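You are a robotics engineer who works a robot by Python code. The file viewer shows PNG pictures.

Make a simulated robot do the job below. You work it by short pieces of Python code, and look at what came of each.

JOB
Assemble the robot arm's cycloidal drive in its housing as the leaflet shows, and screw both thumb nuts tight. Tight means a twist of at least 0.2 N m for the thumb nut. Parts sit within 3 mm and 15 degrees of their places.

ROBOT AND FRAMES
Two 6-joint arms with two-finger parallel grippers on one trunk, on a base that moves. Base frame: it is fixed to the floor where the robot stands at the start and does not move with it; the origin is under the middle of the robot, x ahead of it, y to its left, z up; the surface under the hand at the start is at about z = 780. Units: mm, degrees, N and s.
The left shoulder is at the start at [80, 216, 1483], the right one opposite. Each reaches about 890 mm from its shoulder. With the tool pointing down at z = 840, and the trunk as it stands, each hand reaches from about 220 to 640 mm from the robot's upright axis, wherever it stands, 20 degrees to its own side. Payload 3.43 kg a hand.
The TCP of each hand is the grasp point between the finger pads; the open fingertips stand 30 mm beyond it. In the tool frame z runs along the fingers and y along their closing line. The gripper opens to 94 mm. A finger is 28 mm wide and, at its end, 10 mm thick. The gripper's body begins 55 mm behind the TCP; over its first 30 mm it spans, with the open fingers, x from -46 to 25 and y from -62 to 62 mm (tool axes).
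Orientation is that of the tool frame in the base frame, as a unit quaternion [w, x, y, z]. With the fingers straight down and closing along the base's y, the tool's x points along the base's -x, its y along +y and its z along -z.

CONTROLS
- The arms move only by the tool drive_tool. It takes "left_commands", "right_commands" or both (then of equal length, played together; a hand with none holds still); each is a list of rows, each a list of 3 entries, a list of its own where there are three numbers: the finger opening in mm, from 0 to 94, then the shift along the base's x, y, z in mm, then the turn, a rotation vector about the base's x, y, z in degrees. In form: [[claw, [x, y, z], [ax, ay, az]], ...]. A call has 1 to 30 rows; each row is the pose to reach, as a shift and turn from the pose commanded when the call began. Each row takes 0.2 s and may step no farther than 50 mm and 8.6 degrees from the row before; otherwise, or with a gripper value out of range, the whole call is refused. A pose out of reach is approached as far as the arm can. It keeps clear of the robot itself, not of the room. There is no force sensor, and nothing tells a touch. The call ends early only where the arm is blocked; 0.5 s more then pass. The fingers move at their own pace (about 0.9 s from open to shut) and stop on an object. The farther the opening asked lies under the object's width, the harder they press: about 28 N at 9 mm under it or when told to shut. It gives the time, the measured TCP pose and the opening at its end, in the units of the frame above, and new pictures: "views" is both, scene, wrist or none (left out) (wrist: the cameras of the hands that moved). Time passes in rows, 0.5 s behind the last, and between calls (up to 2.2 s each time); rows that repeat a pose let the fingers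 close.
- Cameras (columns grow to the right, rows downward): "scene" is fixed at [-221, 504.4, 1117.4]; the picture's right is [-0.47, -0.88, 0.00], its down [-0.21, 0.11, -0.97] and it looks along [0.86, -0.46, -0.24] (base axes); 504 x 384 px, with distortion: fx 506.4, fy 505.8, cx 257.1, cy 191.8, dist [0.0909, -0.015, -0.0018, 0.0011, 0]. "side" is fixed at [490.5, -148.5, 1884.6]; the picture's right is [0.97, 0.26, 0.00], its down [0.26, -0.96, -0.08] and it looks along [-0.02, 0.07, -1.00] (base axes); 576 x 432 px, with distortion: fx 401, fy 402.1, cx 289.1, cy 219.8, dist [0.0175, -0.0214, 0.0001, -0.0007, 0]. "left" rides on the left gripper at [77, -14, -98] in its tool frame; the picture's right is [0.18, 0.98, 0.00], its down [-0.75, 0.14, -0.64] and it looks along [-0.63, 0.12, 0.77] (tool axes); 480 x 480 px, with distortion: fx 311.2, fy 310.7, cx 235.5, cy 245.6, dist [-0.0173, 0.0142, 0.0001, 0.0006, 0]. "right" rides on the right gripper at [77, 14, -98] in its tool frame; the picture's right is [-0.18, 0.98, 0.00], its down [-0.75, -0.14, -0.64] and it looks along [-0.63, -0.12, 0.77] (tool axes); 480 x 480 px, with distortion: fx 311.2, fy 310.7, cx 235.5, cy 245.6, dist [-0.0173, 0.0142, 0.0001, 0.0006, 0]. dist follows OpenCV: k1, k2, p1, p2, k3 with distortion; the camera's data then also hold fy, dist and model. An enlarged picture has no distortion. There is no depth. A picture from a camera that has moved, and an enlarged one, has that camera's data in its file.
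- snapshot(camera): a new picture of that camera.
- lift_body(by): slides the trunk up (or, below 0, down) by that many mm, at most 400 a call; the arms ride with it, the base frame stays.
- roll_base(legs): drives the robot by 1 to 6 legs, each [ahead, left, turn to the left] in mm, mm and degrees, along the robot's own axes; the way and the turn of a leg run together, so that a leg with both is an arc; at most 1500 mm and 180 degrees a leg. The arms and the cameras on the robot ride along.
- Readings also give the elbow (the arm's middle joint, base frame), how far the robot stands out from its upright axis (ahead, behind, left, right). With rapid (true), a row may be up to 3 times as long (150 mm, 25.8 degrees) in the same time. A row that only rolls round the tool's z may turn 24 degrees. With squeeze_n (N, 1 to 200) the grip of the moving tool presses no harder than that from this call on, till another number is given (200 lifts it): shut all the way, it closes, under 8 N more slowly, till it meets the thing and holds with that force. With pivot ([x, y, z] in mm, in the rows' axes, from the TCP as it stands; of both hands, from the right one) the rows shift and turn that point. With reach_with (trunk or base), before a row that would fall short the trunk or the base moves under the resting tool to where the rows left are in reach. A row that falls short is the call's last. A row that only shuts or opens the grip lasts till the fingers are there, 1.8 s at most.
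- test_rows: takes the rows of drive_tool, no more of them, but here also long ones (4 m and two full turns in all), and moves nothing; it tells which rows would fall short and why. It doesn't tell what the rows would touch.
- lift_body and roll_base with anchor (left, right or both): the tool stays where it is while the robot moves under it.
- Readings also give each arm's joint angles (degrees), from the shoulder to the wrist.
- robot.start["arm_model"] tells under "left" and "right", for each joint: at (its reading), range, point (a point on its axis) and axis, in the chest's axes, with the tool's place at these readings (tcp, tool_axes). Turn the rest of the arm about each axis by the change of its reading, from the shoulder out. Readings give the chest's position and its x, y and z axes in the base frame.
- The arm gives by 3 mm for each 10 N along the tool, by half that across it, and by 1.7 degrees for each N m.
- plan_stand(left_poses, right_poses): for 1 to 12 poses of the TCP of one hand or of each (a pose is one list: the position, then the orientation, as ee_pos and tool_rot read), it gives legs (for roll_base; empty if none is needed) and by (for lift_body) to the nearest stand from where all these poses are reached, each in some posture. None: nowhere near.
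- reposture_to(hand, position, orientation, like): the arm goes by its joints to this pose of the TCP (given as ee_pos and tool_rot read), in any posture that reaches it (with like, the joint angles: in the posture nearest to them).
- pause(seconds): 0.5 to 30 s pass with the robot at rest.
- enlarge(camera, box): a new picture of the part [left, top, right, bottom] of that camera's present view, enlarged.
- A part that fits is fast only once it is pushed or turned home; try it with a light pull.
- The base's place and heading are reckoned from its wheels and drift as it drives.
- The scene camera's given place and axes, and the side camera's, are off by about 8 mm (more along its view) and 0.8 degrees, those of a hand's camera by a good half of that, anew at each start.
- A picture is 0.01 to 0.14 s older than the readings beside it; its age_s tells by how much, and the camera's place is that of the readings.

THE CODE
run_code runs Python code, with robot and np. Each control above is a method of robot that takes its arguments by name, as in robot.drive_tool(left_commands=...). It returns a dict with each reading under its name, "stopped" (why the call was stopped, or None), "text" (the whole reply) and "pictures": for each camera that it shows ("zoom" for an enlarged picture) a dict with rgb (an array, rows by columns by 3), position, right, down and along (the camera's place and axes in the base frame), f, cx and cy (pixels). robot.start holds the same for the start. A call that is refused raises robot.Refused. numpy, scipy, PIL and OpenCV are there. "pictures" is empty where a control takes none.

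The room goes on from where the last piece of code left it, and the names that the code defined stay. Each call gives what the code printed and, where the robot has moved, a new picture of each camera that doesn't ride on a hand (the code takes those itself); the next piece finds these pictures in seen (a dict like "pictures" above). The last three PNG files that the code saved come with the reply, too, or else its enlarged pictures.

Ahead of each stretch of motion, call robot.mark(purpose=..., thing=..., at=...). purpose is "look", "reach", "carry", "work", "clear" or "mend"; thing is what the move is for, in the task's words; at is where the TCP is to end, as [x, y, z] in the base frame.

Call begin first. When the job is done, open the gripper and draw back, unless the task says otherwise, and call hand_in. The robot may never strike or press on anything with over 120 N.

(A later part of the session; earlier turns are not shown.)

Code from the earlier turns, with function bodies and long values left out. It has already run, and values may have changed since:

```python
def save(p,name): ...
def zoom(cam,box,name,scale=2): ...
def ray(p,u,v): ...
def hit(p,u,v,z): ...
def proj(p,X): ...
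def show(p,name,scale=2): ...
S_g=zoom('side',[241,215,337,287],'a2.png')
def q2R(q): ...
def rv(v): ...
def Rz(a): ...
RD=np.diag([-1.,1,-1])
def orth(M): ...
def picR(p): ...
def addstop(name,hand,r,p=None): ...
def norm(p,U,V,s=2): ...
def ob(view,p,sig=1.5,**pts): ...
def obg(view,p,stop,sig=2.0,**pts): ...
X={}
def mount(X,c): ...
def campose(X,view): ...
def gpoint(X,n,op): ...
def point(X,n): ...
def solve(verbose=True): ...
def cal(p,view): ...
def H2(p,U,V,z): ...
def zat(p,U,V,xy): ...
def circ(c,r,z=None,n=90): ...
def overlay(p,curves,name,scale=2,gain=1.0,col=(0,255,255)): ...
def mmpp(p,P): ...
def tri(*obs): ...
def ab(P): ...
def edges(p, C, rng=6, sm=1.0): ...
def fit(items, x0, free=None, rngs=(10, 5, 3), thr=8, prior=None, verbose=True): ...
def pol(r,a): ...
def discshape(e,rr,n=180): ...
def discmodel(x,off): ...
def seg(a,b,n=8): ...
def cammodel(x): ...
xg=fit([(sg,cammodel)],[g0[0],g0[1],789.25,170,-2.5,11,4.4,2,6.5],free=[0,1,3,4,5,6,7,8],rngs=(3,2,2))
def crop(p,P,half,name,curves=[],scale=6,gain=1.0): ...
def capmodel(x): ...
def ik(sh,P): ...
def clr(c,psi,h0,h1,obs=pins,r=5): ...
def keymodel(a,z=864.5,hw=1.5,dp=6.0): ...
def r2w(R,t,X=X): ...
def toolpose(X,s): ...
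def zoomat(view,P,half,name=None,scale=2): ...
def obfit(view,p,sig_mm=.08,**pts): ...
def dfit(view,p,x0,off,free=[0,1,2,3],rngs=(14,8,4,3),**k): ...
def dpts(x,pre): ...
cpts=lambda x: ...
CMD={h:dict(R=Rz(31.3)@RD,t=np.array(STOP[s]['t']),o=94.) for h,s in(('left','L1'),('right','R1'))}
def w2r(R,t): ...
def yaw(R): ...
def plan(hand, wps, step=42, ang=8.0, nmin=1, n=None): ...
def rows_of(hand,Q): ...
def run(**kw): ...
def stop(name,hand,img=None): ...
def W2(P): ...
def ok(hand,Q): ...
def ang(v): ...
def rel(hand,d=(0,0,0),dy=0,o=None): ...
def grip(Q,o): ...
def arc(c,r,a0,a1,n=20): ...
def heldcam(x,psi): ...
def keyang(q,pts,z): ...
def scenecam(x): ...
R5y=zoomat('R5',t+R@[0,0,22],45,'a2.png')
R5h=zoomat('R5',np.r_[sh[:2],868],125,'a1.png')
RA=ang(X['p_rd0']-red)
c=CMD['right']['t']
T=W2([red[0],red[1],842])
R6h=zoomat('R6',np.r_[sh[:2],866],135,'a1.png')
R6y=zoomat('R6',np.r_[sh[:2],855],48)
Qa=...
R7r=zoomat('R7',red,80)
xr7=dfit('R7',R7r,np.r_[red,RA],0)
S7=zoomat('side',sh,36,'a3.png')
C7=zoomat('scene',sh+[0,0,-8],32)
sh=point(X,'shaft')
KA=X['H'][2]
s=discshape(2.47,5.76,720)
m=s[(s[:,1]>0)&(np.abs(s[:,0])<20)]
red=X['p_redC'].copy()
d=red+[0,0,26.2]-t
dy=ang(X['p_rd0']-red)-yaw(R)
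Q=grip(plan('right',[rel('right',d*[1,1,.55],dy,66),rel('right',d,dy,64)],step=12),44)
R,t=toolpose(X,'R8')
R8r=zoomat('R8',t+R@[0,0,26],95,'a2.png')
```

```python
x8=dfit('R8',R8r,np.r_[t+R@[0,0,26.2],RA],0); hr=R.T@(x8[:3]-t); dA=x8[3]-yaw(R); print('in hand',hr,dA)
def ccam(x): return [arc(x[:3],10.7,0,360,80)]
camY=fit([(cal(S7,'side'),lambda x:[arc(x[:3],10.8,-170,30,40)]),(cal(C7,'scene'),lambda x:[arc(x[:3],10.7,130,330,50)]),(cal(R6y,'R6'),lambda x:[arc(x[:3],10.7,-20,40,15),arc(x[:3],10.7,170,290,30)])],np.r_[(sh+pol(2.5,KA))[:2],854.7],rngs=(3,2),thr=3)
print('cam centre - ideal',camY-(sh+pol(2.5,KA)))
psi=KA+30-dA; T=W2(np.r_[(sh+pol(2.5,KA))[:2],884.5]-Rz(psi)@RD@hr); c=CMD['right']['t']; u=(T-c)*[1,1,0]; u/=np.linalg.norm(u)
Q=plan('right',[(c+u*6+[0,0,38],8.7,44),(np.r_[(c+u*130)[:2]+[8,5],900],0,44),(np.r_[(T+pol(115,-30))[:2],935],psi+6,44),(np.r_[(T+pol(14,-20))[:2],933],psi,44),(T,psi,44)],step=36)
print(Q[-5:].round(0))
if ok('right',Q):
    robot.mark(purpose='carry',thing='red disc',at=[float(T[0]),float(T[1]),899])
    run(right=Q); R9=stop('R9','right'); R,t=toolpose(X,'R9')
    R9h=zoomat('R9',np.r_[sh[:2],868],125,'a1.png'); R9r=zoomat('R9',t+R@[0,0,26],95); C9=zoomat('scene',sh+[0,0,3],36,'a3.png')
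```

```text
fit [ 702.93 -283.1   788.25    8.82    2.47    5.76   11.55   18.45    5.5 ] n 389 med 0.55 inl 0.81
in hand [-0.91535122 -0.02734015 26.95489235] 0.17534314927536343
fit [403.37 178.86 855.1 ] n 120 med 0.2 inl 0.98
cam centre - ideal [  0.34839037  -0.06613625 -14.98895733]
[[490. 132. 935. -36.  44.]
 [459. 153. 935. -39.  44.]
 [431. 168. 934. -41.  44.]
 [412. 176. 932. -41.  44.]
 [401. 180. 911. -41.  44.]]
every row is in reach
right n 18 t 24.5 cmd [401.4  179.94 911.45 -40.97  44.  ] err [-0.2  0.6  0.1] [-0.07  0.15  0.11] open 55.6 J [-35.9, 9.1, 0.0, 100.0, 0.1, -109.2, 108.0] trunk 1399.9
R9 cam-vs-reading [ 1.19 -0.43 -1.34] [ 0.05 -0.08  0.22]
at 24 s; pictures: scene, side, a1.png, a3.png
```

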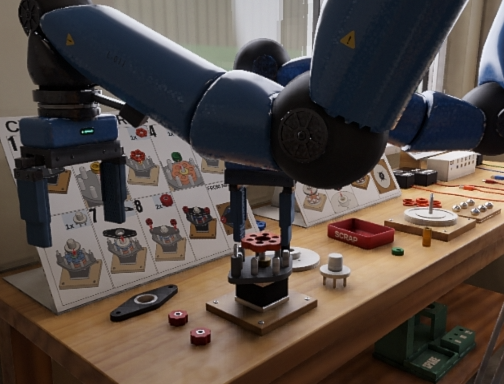

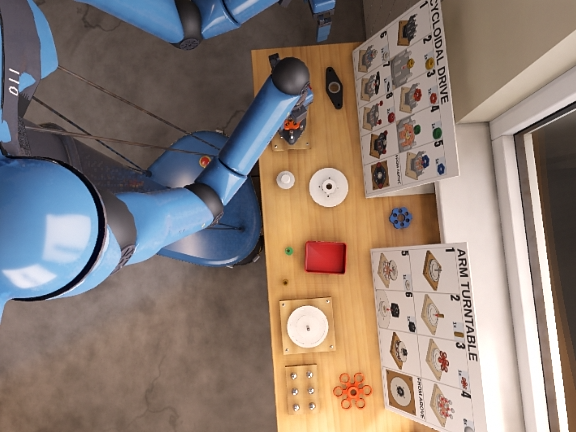

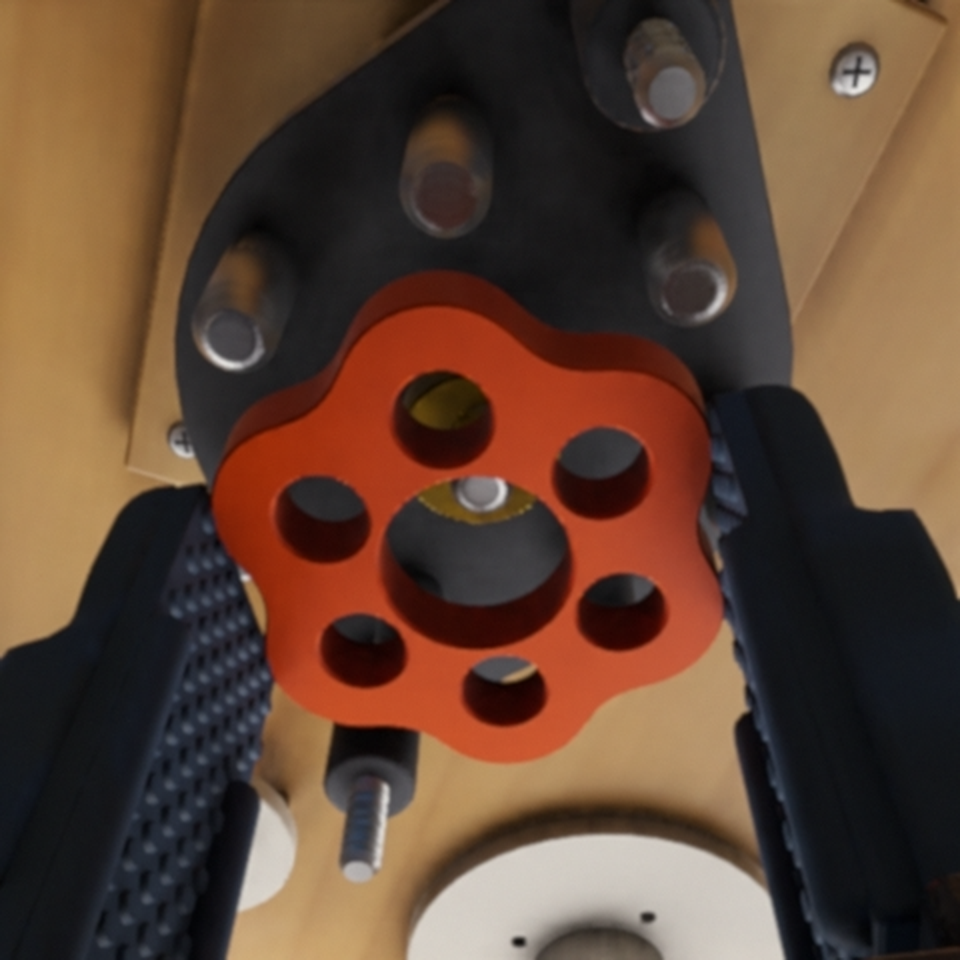

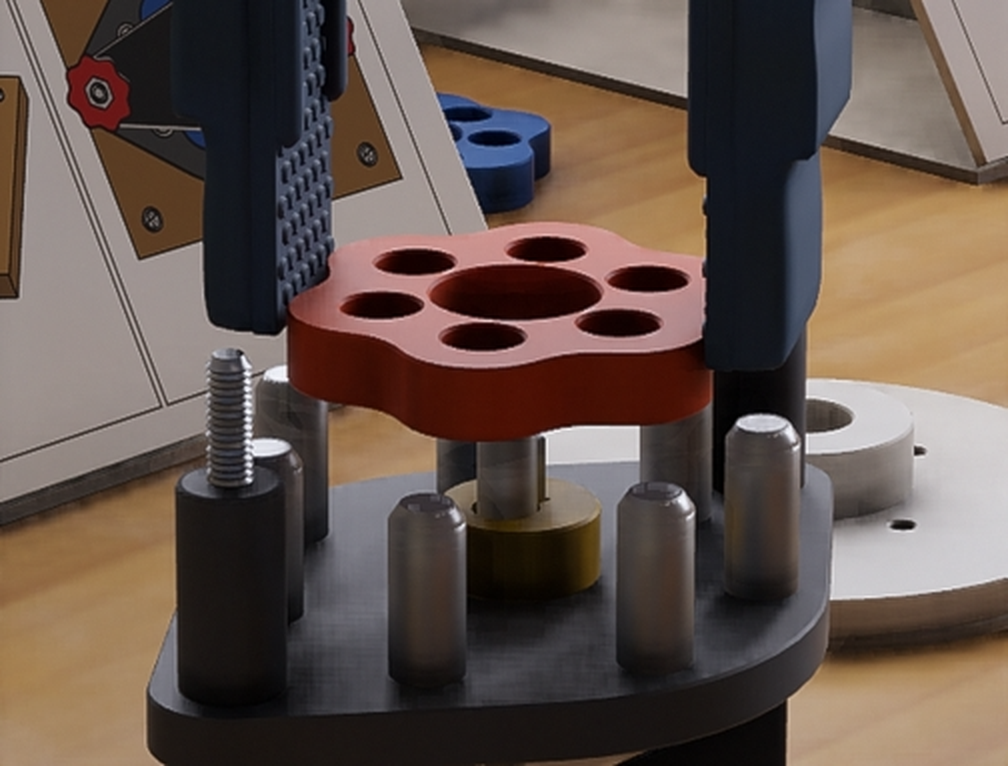

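```python
ob('R9',R9h,P4=(446,198),P5=(234,336),P3=(691,289),stA=(673,93),shaft=(482,490),s2=(856,71),stB=(359,872))
ob('R9',R9h,2,w1=(518,941),w2=(648,917))
solve(False); sh=point(X,'shaft'); KA=X['H'][2]; print(X['H'].round(2),X['s_R9'].round(2))
R,t=toolpose(X,'R9'); print(t,yaw(R))
DP=[2.47,5.76,11.55,18.45,5.5]
def tilted(m,c,tx,ty): 
    Q=rv([tx,ty,0]); return [c+(l-c)@Q.T for l in m]
def dm6(off): return lambda x:tilted(discmodel(np.r_[x[:4],DP],off),np.array(x[:3]),x[4],x[5])
q=cal(R9r,'R9'); c9=cal(C9,'scene')
xa=fit([(q,dm6(0))],np.r_[t+R@hr,yaw(R),0,0],free=[0,1,2,3],rngs=(8,4,2))
x9=fit([(q,dm6(0)),(c9,dm6(0))],xa,rngs=(5,3,2))
overlay(q,dm6(0)(x9),'a1.png'); overlay(c9,dm6(0)(x9)+[circ(camY,10.7)],'a2.png')
camY=fit([(cal(S7,'side'),lambda x:[arc(x[:3],10.8,-170,30,40)]),(cal(C7,'scene'),lambda x:[arc(x[:3],10.7,130,330,50)]),(cal(R6y,'R6'),lambda x:[arc(x[:3],10.7,-20,40,15),arc(x[:3],10.7,170,290,30)])],camY,rngs=(3,2),thr=3)
print('disc-cam',x9[:3]-camY,'cam-ideal',camY-(sh+pol(2.5,KA)),'angle',x9[3]-(KA+30),'in hand',R.T@(x9[:3]-t))
overlay(cal(R6y,'R6'),[circ(camY,10.7)],'a3.png',gain=1.6)
```

```text
rms 0.43 []
[402.21 181.28 -70.78  33.97 868.13  50.98 889.56 870.06] [ 0.05 -0.17  0.26 -0.02 -0.02 -0.05]
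[402.81760605 179.70056932 911.1879552 ] -40.778278100848354
fit [403.5  178.88 884.2  -40.71   0.     0.  ] n 416 med 0.47 inl 0.88
fit [403.4  179.15 884.72 -40.79  -0.09   0.01] n 780 med 0.26 inl 0.86
fit [403.39 178.84 855.04] n 119 med 0.25 inl 0.97
disc-cam [ 0.01413924  0.3094515  29.68003164] cam-ideal [  0.35054446  -0.07943642 -15.01667078] angle -0.0057739330459227745 in hand [-0.81442026  0.01002238 26.46297402]
at 24 s; pictures: a1.png, a2.png, a3.png
```

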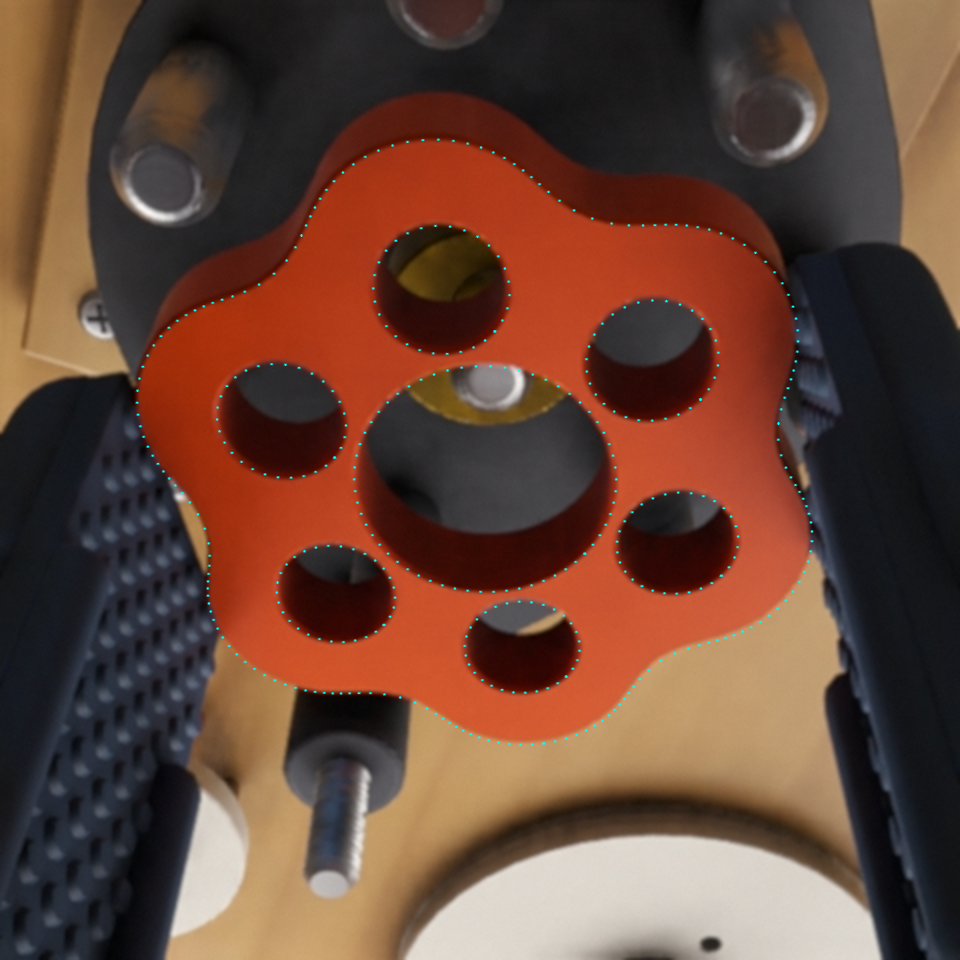

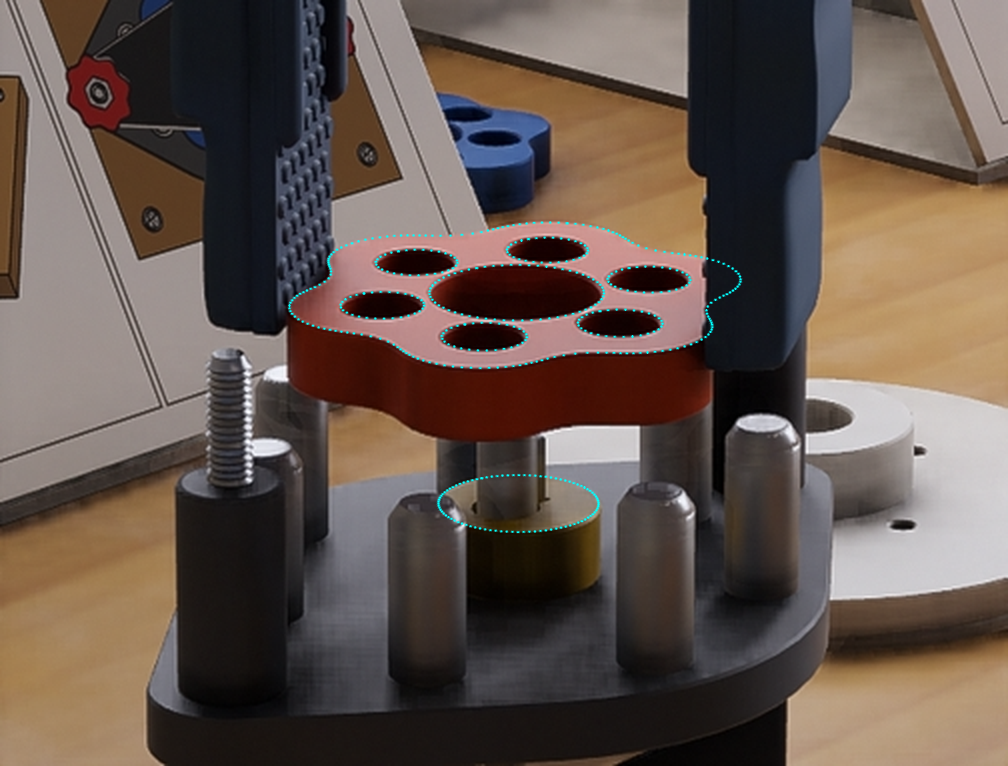

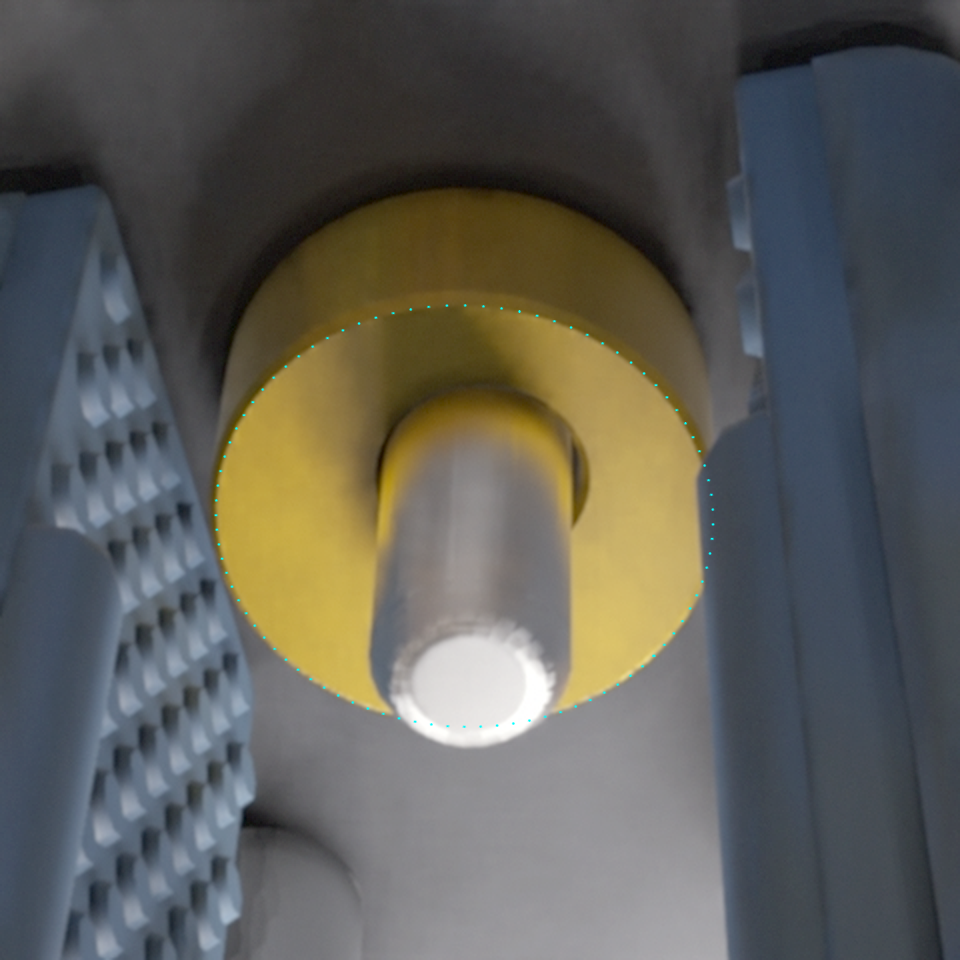

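```python
Q=plan('right',[rel('right',[-.08,-.28,-3.5]),rel('right',[-.08,-.28,-12.5])],step=4)
run(right=Q); R10=stop('R10','right'); R,t=toolpose(X,'R10')
R10h=zoomat('R10',np.r_[sh[:2],868],125,'a1.png'); R10r=zoomat('R10',t+R@[0,0,26],95); C10=zoomat('scene',sh+[0,0,0],34,'a3.png')
x10=fit([(cal(C10,'scene'),dm6(0))],np.r_[x9[:3]+[-.08,-.28,-12.5],x9[3],0,0],free=[0,1,2,3],rngs=(4,2)); print(x10[:3]-camY)
```

```text
right n 4 t 25.5 cmd [401.32 179.66 898.95 -40.97  44.  ] err [0.5 0.5 1.2] [0.04 0.11 0.11] open 55.6 J [-35.9, 8.5, 0.0, 98.5, 0.1, -107.0, 108.0] trunk 1399.9
R10 cam-vs-reading [-1.11 -0.35 -1.58] [-0.05 -0.01  0.18]
fit [404.06 178.32 872.5  -40.61   0.     0.  ] n 378 med 0.24 inl 0.96
[ 0.66928188 -0.52491247 17.45098593]
at 25 s; pictures: scene, side, a1.png, a3.png
```

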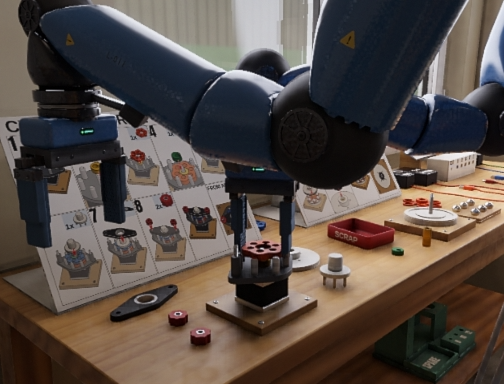

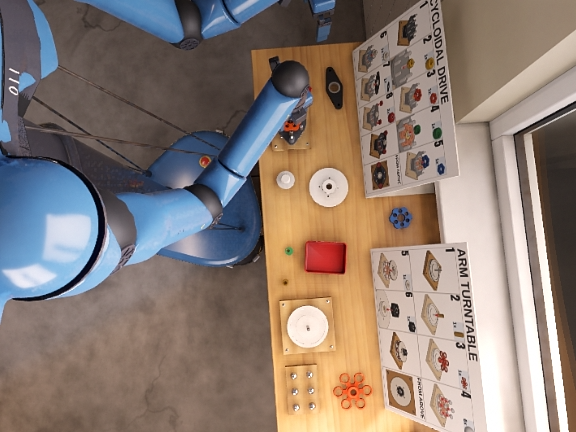

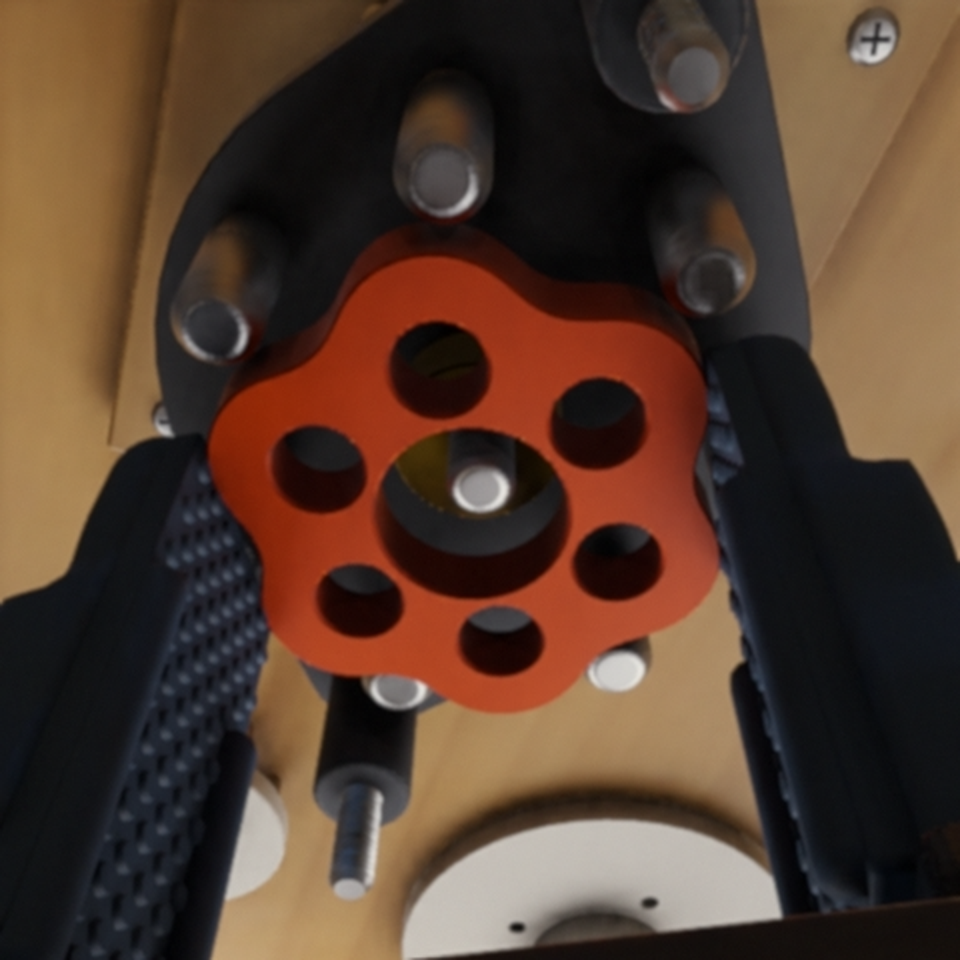

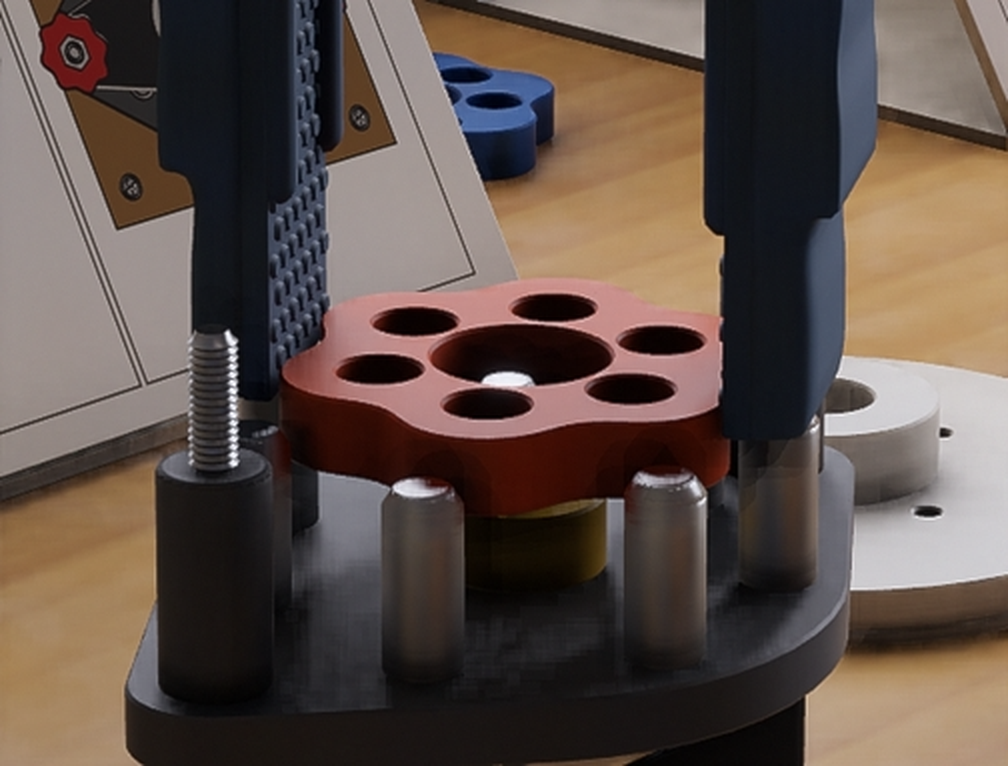

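```python
ob('R10',R10h,P4=(442,179),P5=(214,329),P3=(712,280),stA=(692,76),shaft=(481,487),s2=(875,39),stB=(349,887),P1=(617,669))
ob('R10',R10h,2,w1=(517,927),w2=(650,903))
solve(False); sh=point(X,'shaft'); KA=X['H'][2]
x10=fit([(cal(R10r,'R10'),dm6(0)),(cal(C10,'scene'),dm6(0))],x10,rngs=(8,4,2))
camY=fit([(cal(S7,'side'),lambda x:[arc(x[:3],10.8,-170,30,40)]),(cal(C7,'scene'),lambda x:[arc(x[:3],10.7,130,330,50)]),(cal(R6y,'R6'),lambda x:[arc(x[:3],10.7,-20,40,15),arc(x[:3],10.7,170,290,30)])],camY,rngs=(3,2),thr=3)
e=x10[:3]-camY; print('disc-cam',e)
if np.hypot(*e[:2])<.3:
    run(right=np.array([np.r_[CMD['right']['t'],CMD['right']['yaw'],60]]))
    R11=stop('R11','right'); R11h=zoomat('R11',np.r_[sh[:2],862],115,'a1.png'); C11=zoomat('scene',sh+[0,0,-5],34,'a3.png')
```

```text
rms 0.43 []
fit [403.02 178.75 872.89 -40.73  -0.01   0.07] n 774 med 0.26 inl 0.85
fit [403.37 178.87 855.08] n 119 med 0.25 inl 0.99
disc-cam [-0.3514038  -0.12196206 17.8096203 ]
at 25 s; pictures: none, as the robot has not moved
```

```python
p_,y_,o_=rel('right',[.25,.1,-.3])
run(right=np.array([np.r_[p_,y_,44],np.r_[p_,y_,44],np.r_[p_,y_,60]]))
R11=stop('R11','right'); R11h=zoomat('R11',np.r_[sh[:2],862],115,'a1.png'); C11=zoomat('scene',sh+[0,0,-5],34,'a3.png')
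```

```text
right n 3 t 26.5 cmd [401.57 179.76 898.65 -40.97  60.  ] err [-1.   0.   0.4] [ 0.    0.   -0.36] open 59.7 J [-36.1, 8.6, 0.0, 98.4, 0.0, -107.0, 108.6] trunk 1399.9
R11 cam-vs-reading [-0.95 -0.4  -0.87] [0.01 0.07 0.09]
at 27 s; pictures: scene, side, a1.png, a3.png
```

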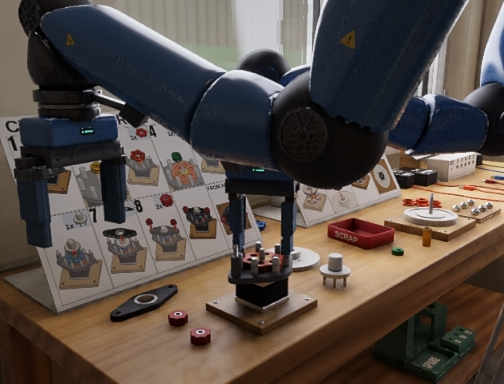

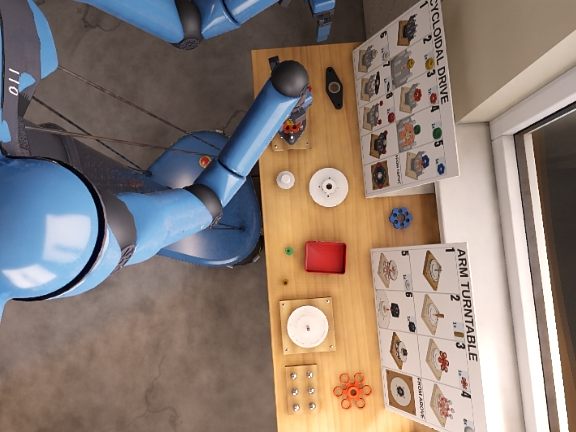

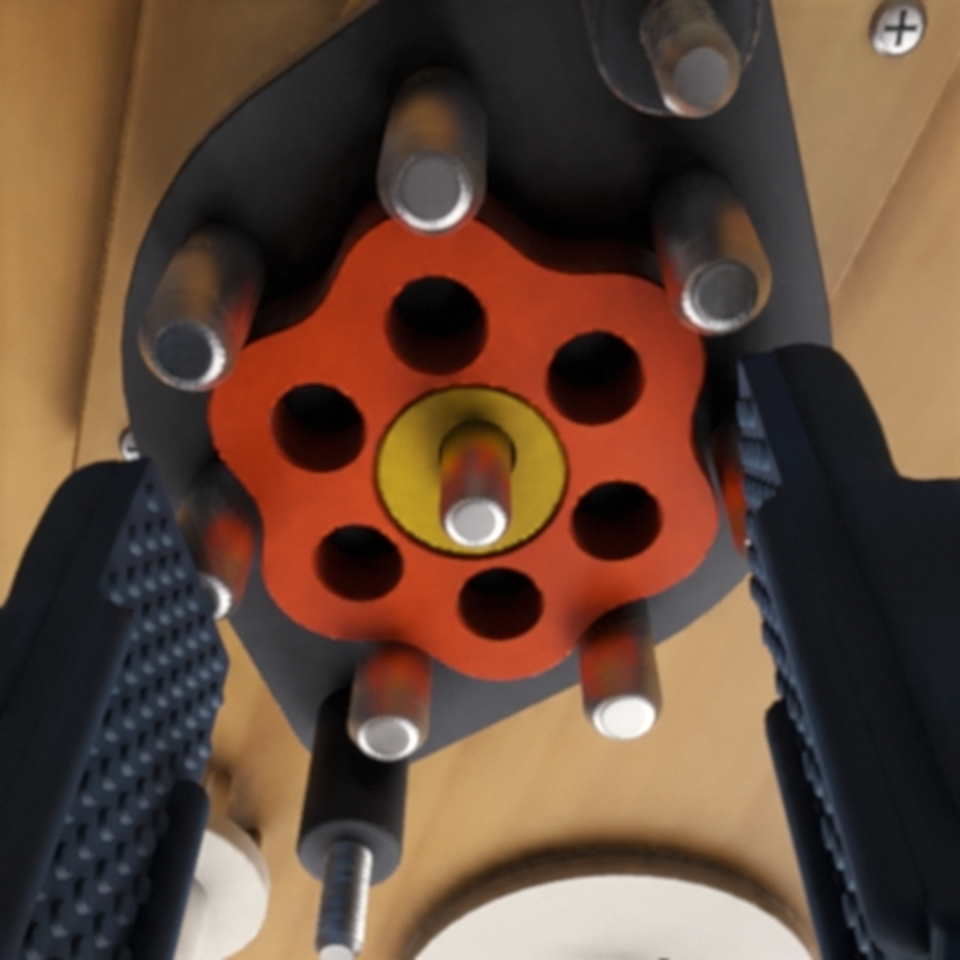

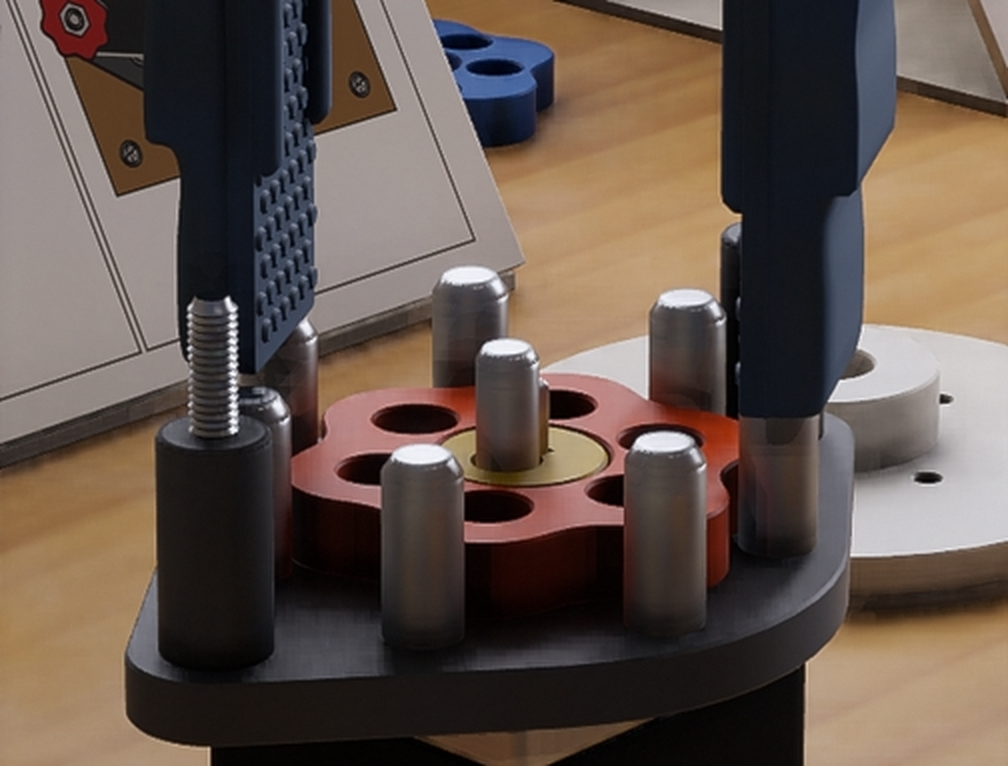

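```python
ob('R11',R11h,P4=(433,187),P5=(189,353),P3=(720,293),stA=(702,78),shaft=(475,521),s2=(900,28),P1=(624,717),P0=(388,736))
solve(False); sh=point(X,'shaft'); KA=X['H'][2]
xRed=fit([(cal(R11h,'R11'),dm6(0)),(cal(C11,'scene'),lambda x:dm6(0)(x)[:1])],np.r_[camY[:2],855,KA+30,0,0],free=[0,1,2,3],rngs=(4,2)); print('red - ideal',xRed[:3]-(sh+pol(2.5,KA)),xRed[3]-KA-30)
xg=fit([(cal(S_g,'side'),cammodel)],np.r_[xg[:2],789.2,xg[3:]],free=[0,1,3],rngs=(2,2))
grn=xg[:3]+pol(-2.5,xg[3]); print(grn,X['p_grn'])
c=CMD['right']['t']; T=W2([grn[0],grn[1],843]); pg=46-(KA+360-xg[3]); print(pg); u=(T-c)*[1,1,0]; u/=np.linalg.norm(u)
Q=plan('right',[(c+[0,0,27],-41,60),(np.r_[(c+u*45)[:2],930],-43,56),(np.r_[(c+u*120)[:2],922],-52,46),(np.r_[(T-u*60)[:2],872],pg+3,36),(T,pg,36)],step=34)
print(Q.round(0))
if ok('right',Q):
    robot.mark(purpose='reach',thing='green cam',at=[float(T[0]),float(T[1]),812])
    run(right=Q); R12=stop('R12','right','a1.png'); R12g=zoomat('R12',grn,40,'a2.png')
```

```text
rms 0.45 []
fit [403.24 178.56 855.14 -40.67   0.     0.  ] n 528 med 0.31 inl 0.94
red - ideal [  0.24911275  -0.38102276 -14.90479707] 0.12534284653217043
fit [ 484.39 -148.7   789.2   170.33   -2.48   10.84    4.26    1.89    6.44] n 128 med 0.23 inl 1.0
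[ 486.85421334 -149.11612508  789.2       ] [ 486.96729181 -149.10062333  788.91801989]
-72.87489659787332
[[ 402.  180.  923.  -41.   60.]
 [ 405.  166.  929.  -42.   59.]
 [ 414.  129.  930.  -44.   55.]
 [ 423.   95.  927.  -48.   50.]
 [ 432.   60.  921.  -52.   46.]
 [ 442.   23.  913.  -57.   42.]
 [ 451.  -13.  902.  -62.   39.]
 [ 460.  -48.  889.  -66.   37.]
 [ 468.  -79.  877.  -69.   36.]
 [ 475. -107.  865.  -71.   36.]
 [ 481. -131.  853.  -72.   36.]
 [ 486. -149.  843.  -73.   36.]]
every row is in reach
right n 12 t 29.5 cmd [ 485.7  -148.74  843.    -72.87   36.  ] err [-1.8  0.3 -0.6] [0.07 0.09 0.28] open 35.6 J [20.5, -17.8, 0.0, 115.3, 0.2, -97.5, 83.4] trunk 1399.9
R12 cam-vs-reading [ 0.72 -0.51  0.38] [ 0.02 -0.09  0.06]
at 29 s; pictures: scene, side, a1.png, a2.png
```

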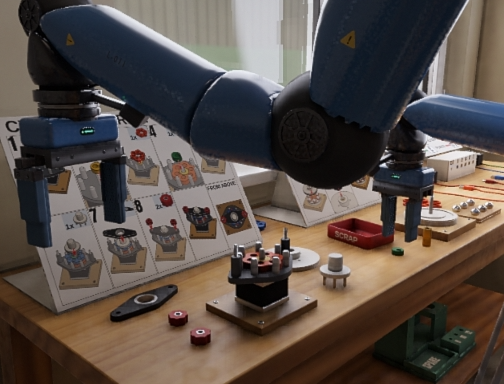

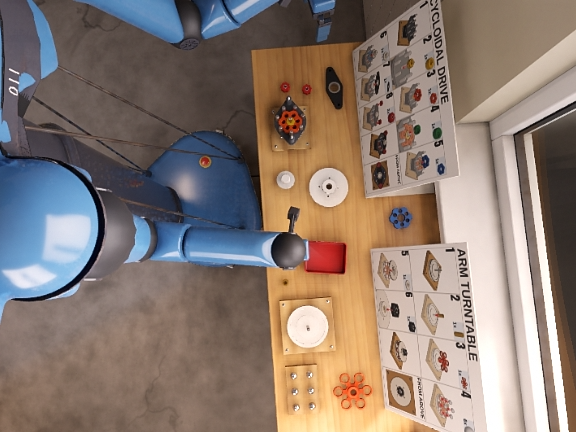

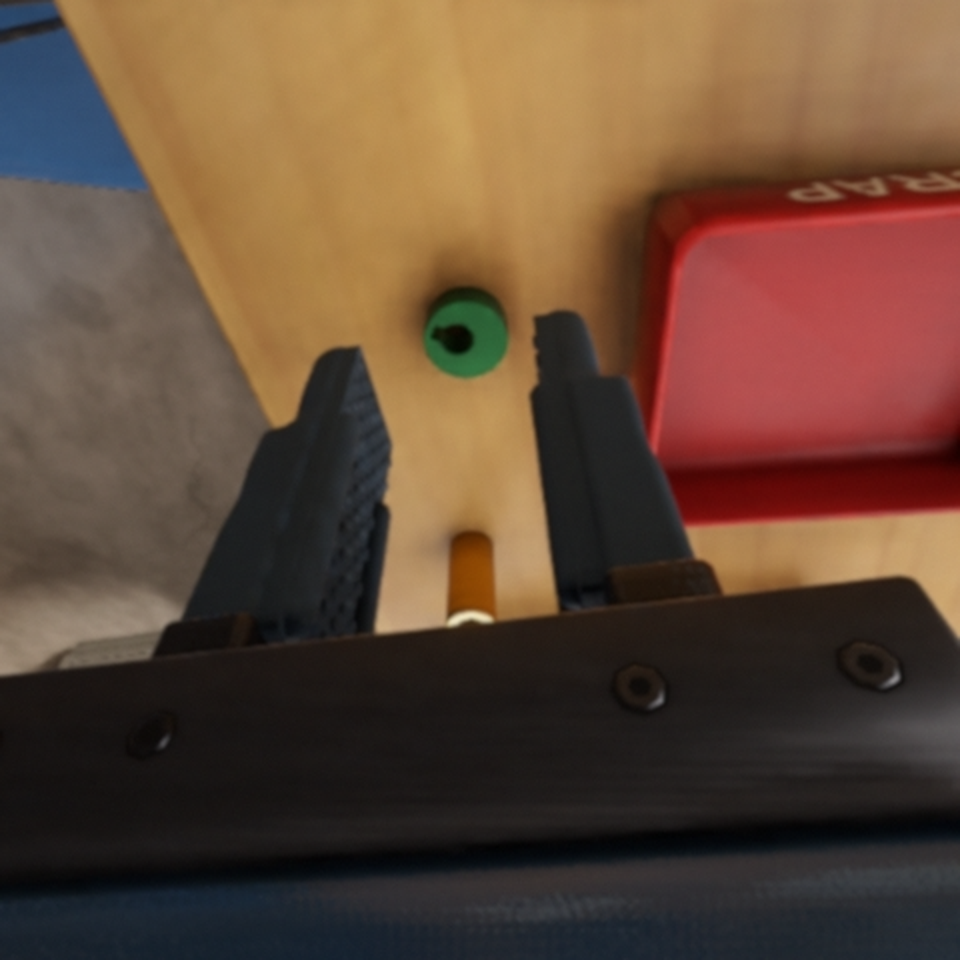

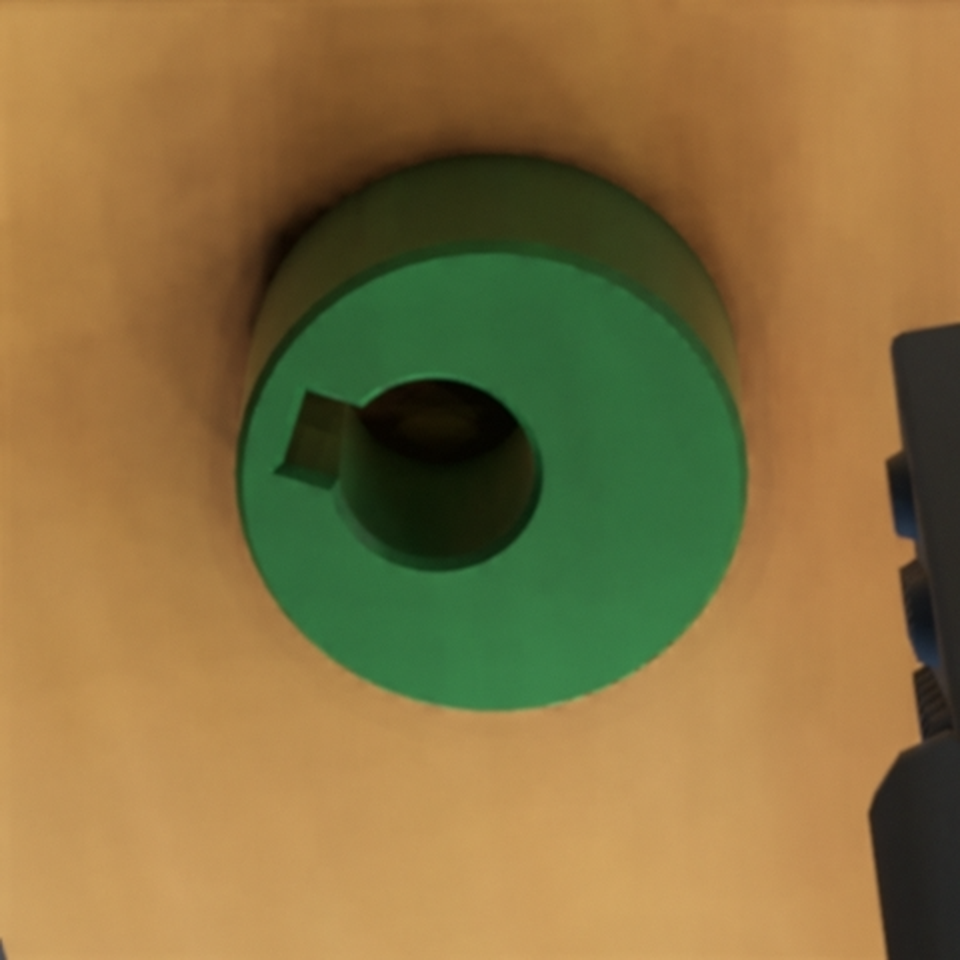

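```python
q=cal(R12g,'R12'); g0=H2(q,439,473,789.1)
xg2=fit([(q,cammodel)],np.r_[g0,170.3,-2.5,10.7,4.5,2.05,6.75],free=[0,1,3],rngs=(5,3,2),thr=3)
k,a1,a2=keyang(q,[(306,390),(273,472),(360,404),(331,489)],789.1); print(a1,a2,ang((k[0]+k[1])/2-xg2[:3]))
obfit('R12',R12g,grn=xg2[:3]+pol(-2.5,xg2[3])); obfit('side',S_g,.12,grn=grn)
solve(False); sh=point(X,'shaft'); KA=X['H'][2]; R,t=toolpose(X,'R12'); print(t,yaw(R),R.T@(X['p_grn']-t),X['p_grn'])
d=X['p_grn']+[0,0,22.5]-t
Q=grip(plan('right',[rel('right',d*[1,1,.55],0,33),rel('right',d,0,31)],step=13),12)
run(right=Q); R13=stop('R13','right'); R,t=toolpose(X,'R13'); R13g=zoomat('R13',t+R@[0,0,22],45,'a2.png'); C13=zoomat('scene',t-[0,0,20],32,'a3.png')
```

```text
fit [ 484.81 -149.34  789.1   168.83   -2.5    10.7     4.5     2.05    6.75] n 103 med 0.35 inl 0.83
-195.31529241669244 -191.9350544123202 168.60119166877652
rms 0.45 []
[ 485.04691754 -148.49628204  842.34405557] -72.55200132047817 [-1.2895193   1.5604308  53.29571829] [ 486.86951421 -149.17404693  789.04536733]
right n 4 t 31.1 cmd [ 487.52 -149.42  812.2   -72.87   12.  ] err [-1.   0.8 -0. ] [ 0.07  0.09 -0.29] open 20.7 J [20.8, -17.3, 0.0, 109.5, 0.1, -92.3, 83.6] trunk 1399.9
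R13 cam-vs-reading [-0.71  0.6   0.56] [0.02 0.08 0.08]
at 31 s; pictures: scene, side, a2.png, a3.png
```

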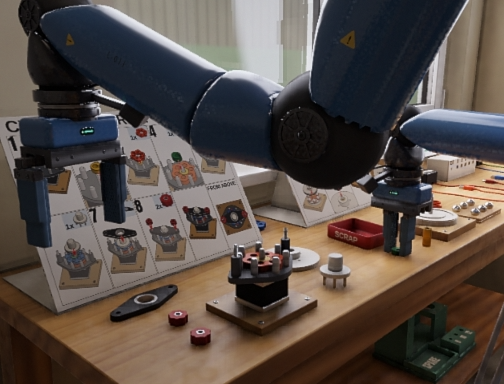

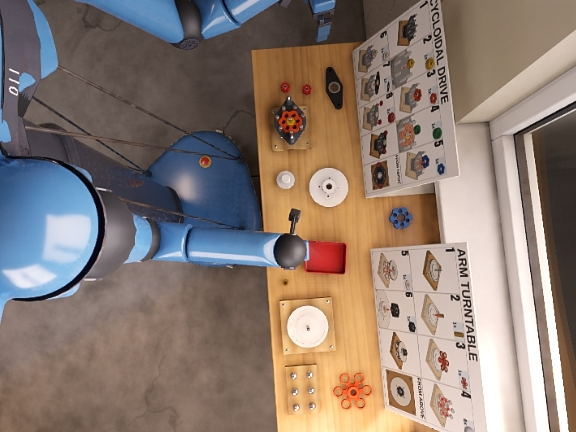

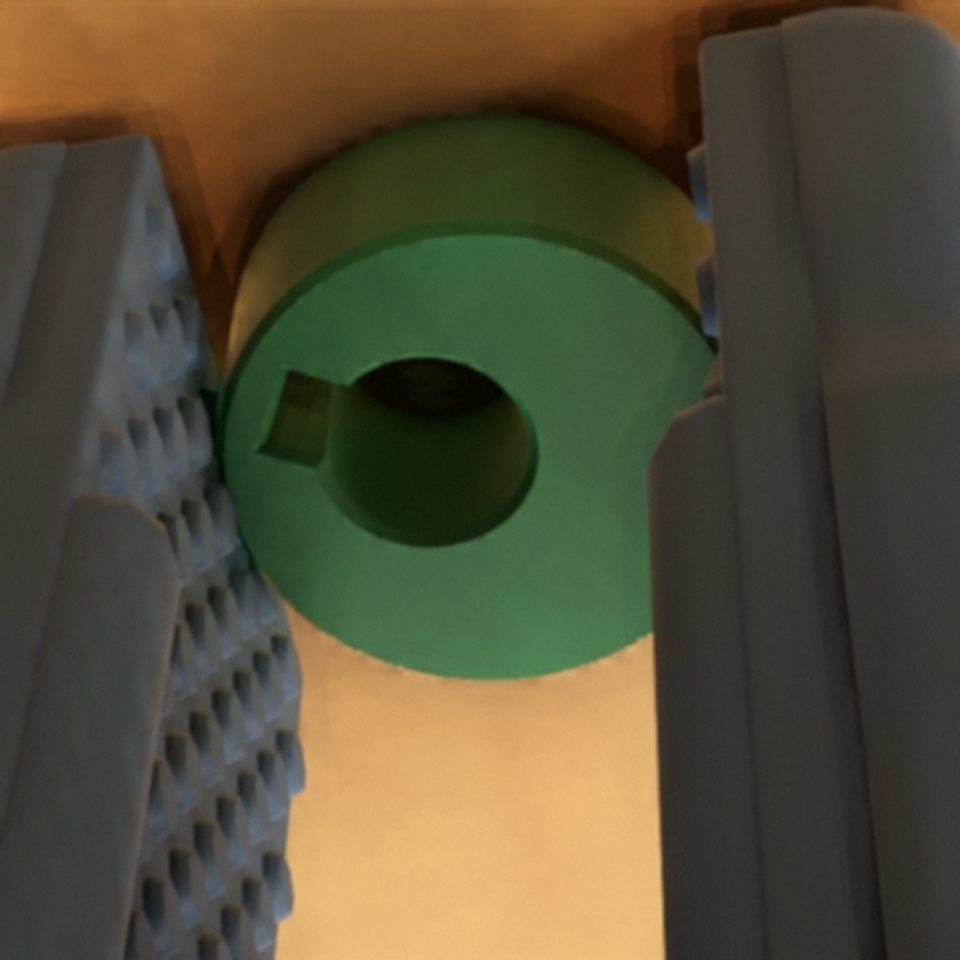

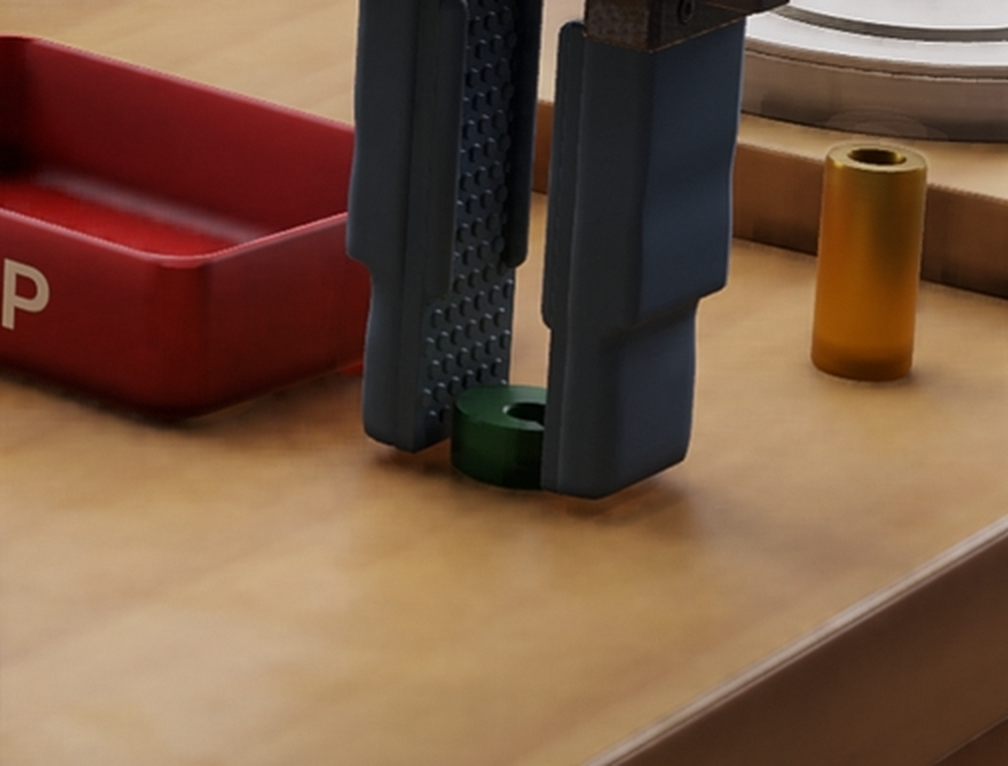

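```python
obg('scene',C13,'R13',3,np_=(414,452),nm=(541,489)); obg('R13',R13g,'R13',4,nm=(148,137),np_=(700,43))
solve(False); R,t=toolpose(X,'R13'); print(t,yaw(R))
q=cal(R13g,'R13'); g0=H2(q,427,450,789.05); psi=yaw(R)
xg3=fit([(q,lambda x:heldcam(x,psi))],np.r_[g0,168.8,-2.5,10.7,4.5,2.05,6.75],free=[0,1,3],rngs=(4,3,2),thr=2)
overlay(q,heldcam(xg3,psi),'a1.png',gain=1.6)
k,a1,a2=keyang(q,[(287,371),(256,452),(347,386),(316,468)],789.05); print(a1+360,a2+360,ang((k[0]+k[1])/2-xg3[:3]),ang((k[0]+k[1])/2-xg3[:3]-pol(-2.5,xg3[3])))
hg=R.T@(xg3[:3]-t); print(hg,R.T@(xg3[:3]+pol(-2.5,xg3[3])-t))
```

```text
rms 0.44 []
[ 486.95080556 -148.81844597  812.27370128] -73.11330182846537
fit [ 484.51 -148.3   789.05  168.59   -2.5    10.7     4.5     2.05    6.75] n 79 med 0.24 inl 0.9
165.41210836879702 166.25971939221444 168.89913238089187 168.81202496785522
[ 1.15666929 -2.1422114  23.23001673] [-0.02860218  0.05894526 23.22361923]
at 31 s; pictures: a1.png
```

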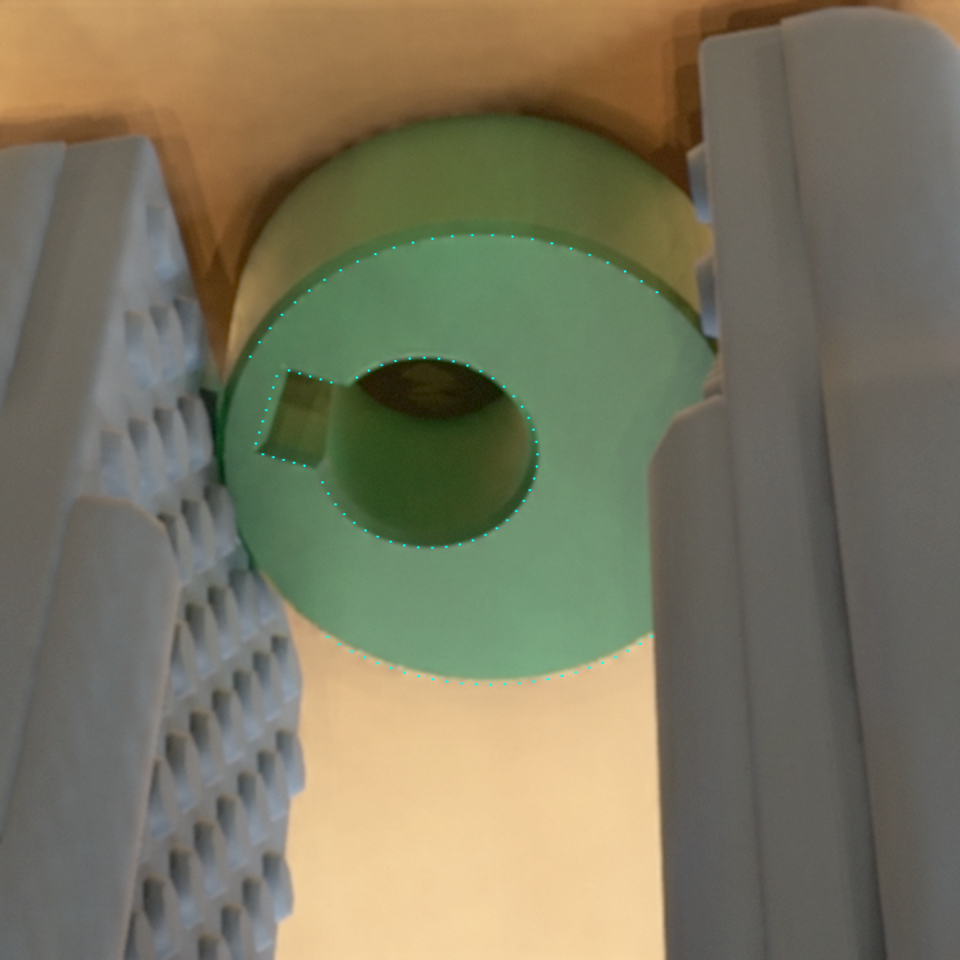

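```python
sh=point(X,'shaft'); KA=X['H'][2]; dK=168.7-yaw(R); psi=KA+360-dK; T=W2(np.r_[sh[:2],sh[2]+4+10]-Rz(psi)@RD@hg); c=CMD['right']['t']; u=(T-c)*[1,1,0]; u/=np.linalg.norm(u)
Q=plan('right',[(c+u*5+[0,0,38],-70,12),(np.r_[(c+u*120)[:2]+[14,0],905],-25,12),(np.r_[(T+pol(90,-50))[:2],930],psi-22,12),(np.r_[(T+pol(18,-45))[:2],928],psi-3,12),(T,psi,12)],step=36,ang=7.5)
print(Q.round(0))
if ok('right',Q):
    robot.mark(purpose='carry',thing='green cam',at=[float(T[0]),float(T[1]),888])
    run(right=Q); R14=stop('R14','right'); R,t=toolpose(X,'R14')
    R14h=zoomat('R14',np.r_[sh[:2],868],125,'a1.png'); R14g=zoomat('R14',t+R@[0,0,22],45,'a2.png'); C14=zoomat('scene',sh+[0,0,3],32,'a3.png')
```

```text
[[ 487. -148.  833.  -72.   12.]
 [ 486. -144.  851.  -70.   12.]
 [ 485. -138.  861.  -67.   12.]
 [ 483. -128.  871.  -62.   12.]
 [ 481. -114.  880.  -56.   12.]
 [ 479.  -96.  887.  -49.   12.]
 [ 476.  -76.  894.  -41.   12.]
 [ 474.  -54.  900.  -33.   12.]
 [ 471.  -34.  905.  -25.   12.]
 [ 469.  -13.  910.  -18.   12.]
 [ 468.    8.  915.  -10.   12.]
 [ 467.   30.  920.   -3.   12.]
 [ 465.   52.  924.    5.   12.]
 [ 464.   74.  927.   12.   12.]
 [ 461.   95.  929.   19.   12.]
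 [ 458.  114.  930.   25.   12.]
 [ 449.  133.  930.   32.   12.]
 [ 434.  150.  929.   38.   12.]
 [ 419.  165.  929.   43.   12.]
 [ 409.  176.  924.   46.   12.]
 [ 400.  184.  907.   47.   12.]]
every row is in reach
right n 21 t 35.8 cmd [400.37 183.94 907.3   47.39  12.  ] err [-1.  -0.3 -0.7] [-0.36 -0.03 -0.11] open 20.7 J [-36.6, 9.3, 0.0, 98.7, -0.2, -108.3, 20.6] trunk 1399.9
R14 cam-vs-reading [ 0.18 -0.13 -0.13] [ 0.05 -0.08 -0.05]
at 36 s; pictures: scene, side, a1.png, a2.png, a3.png
```

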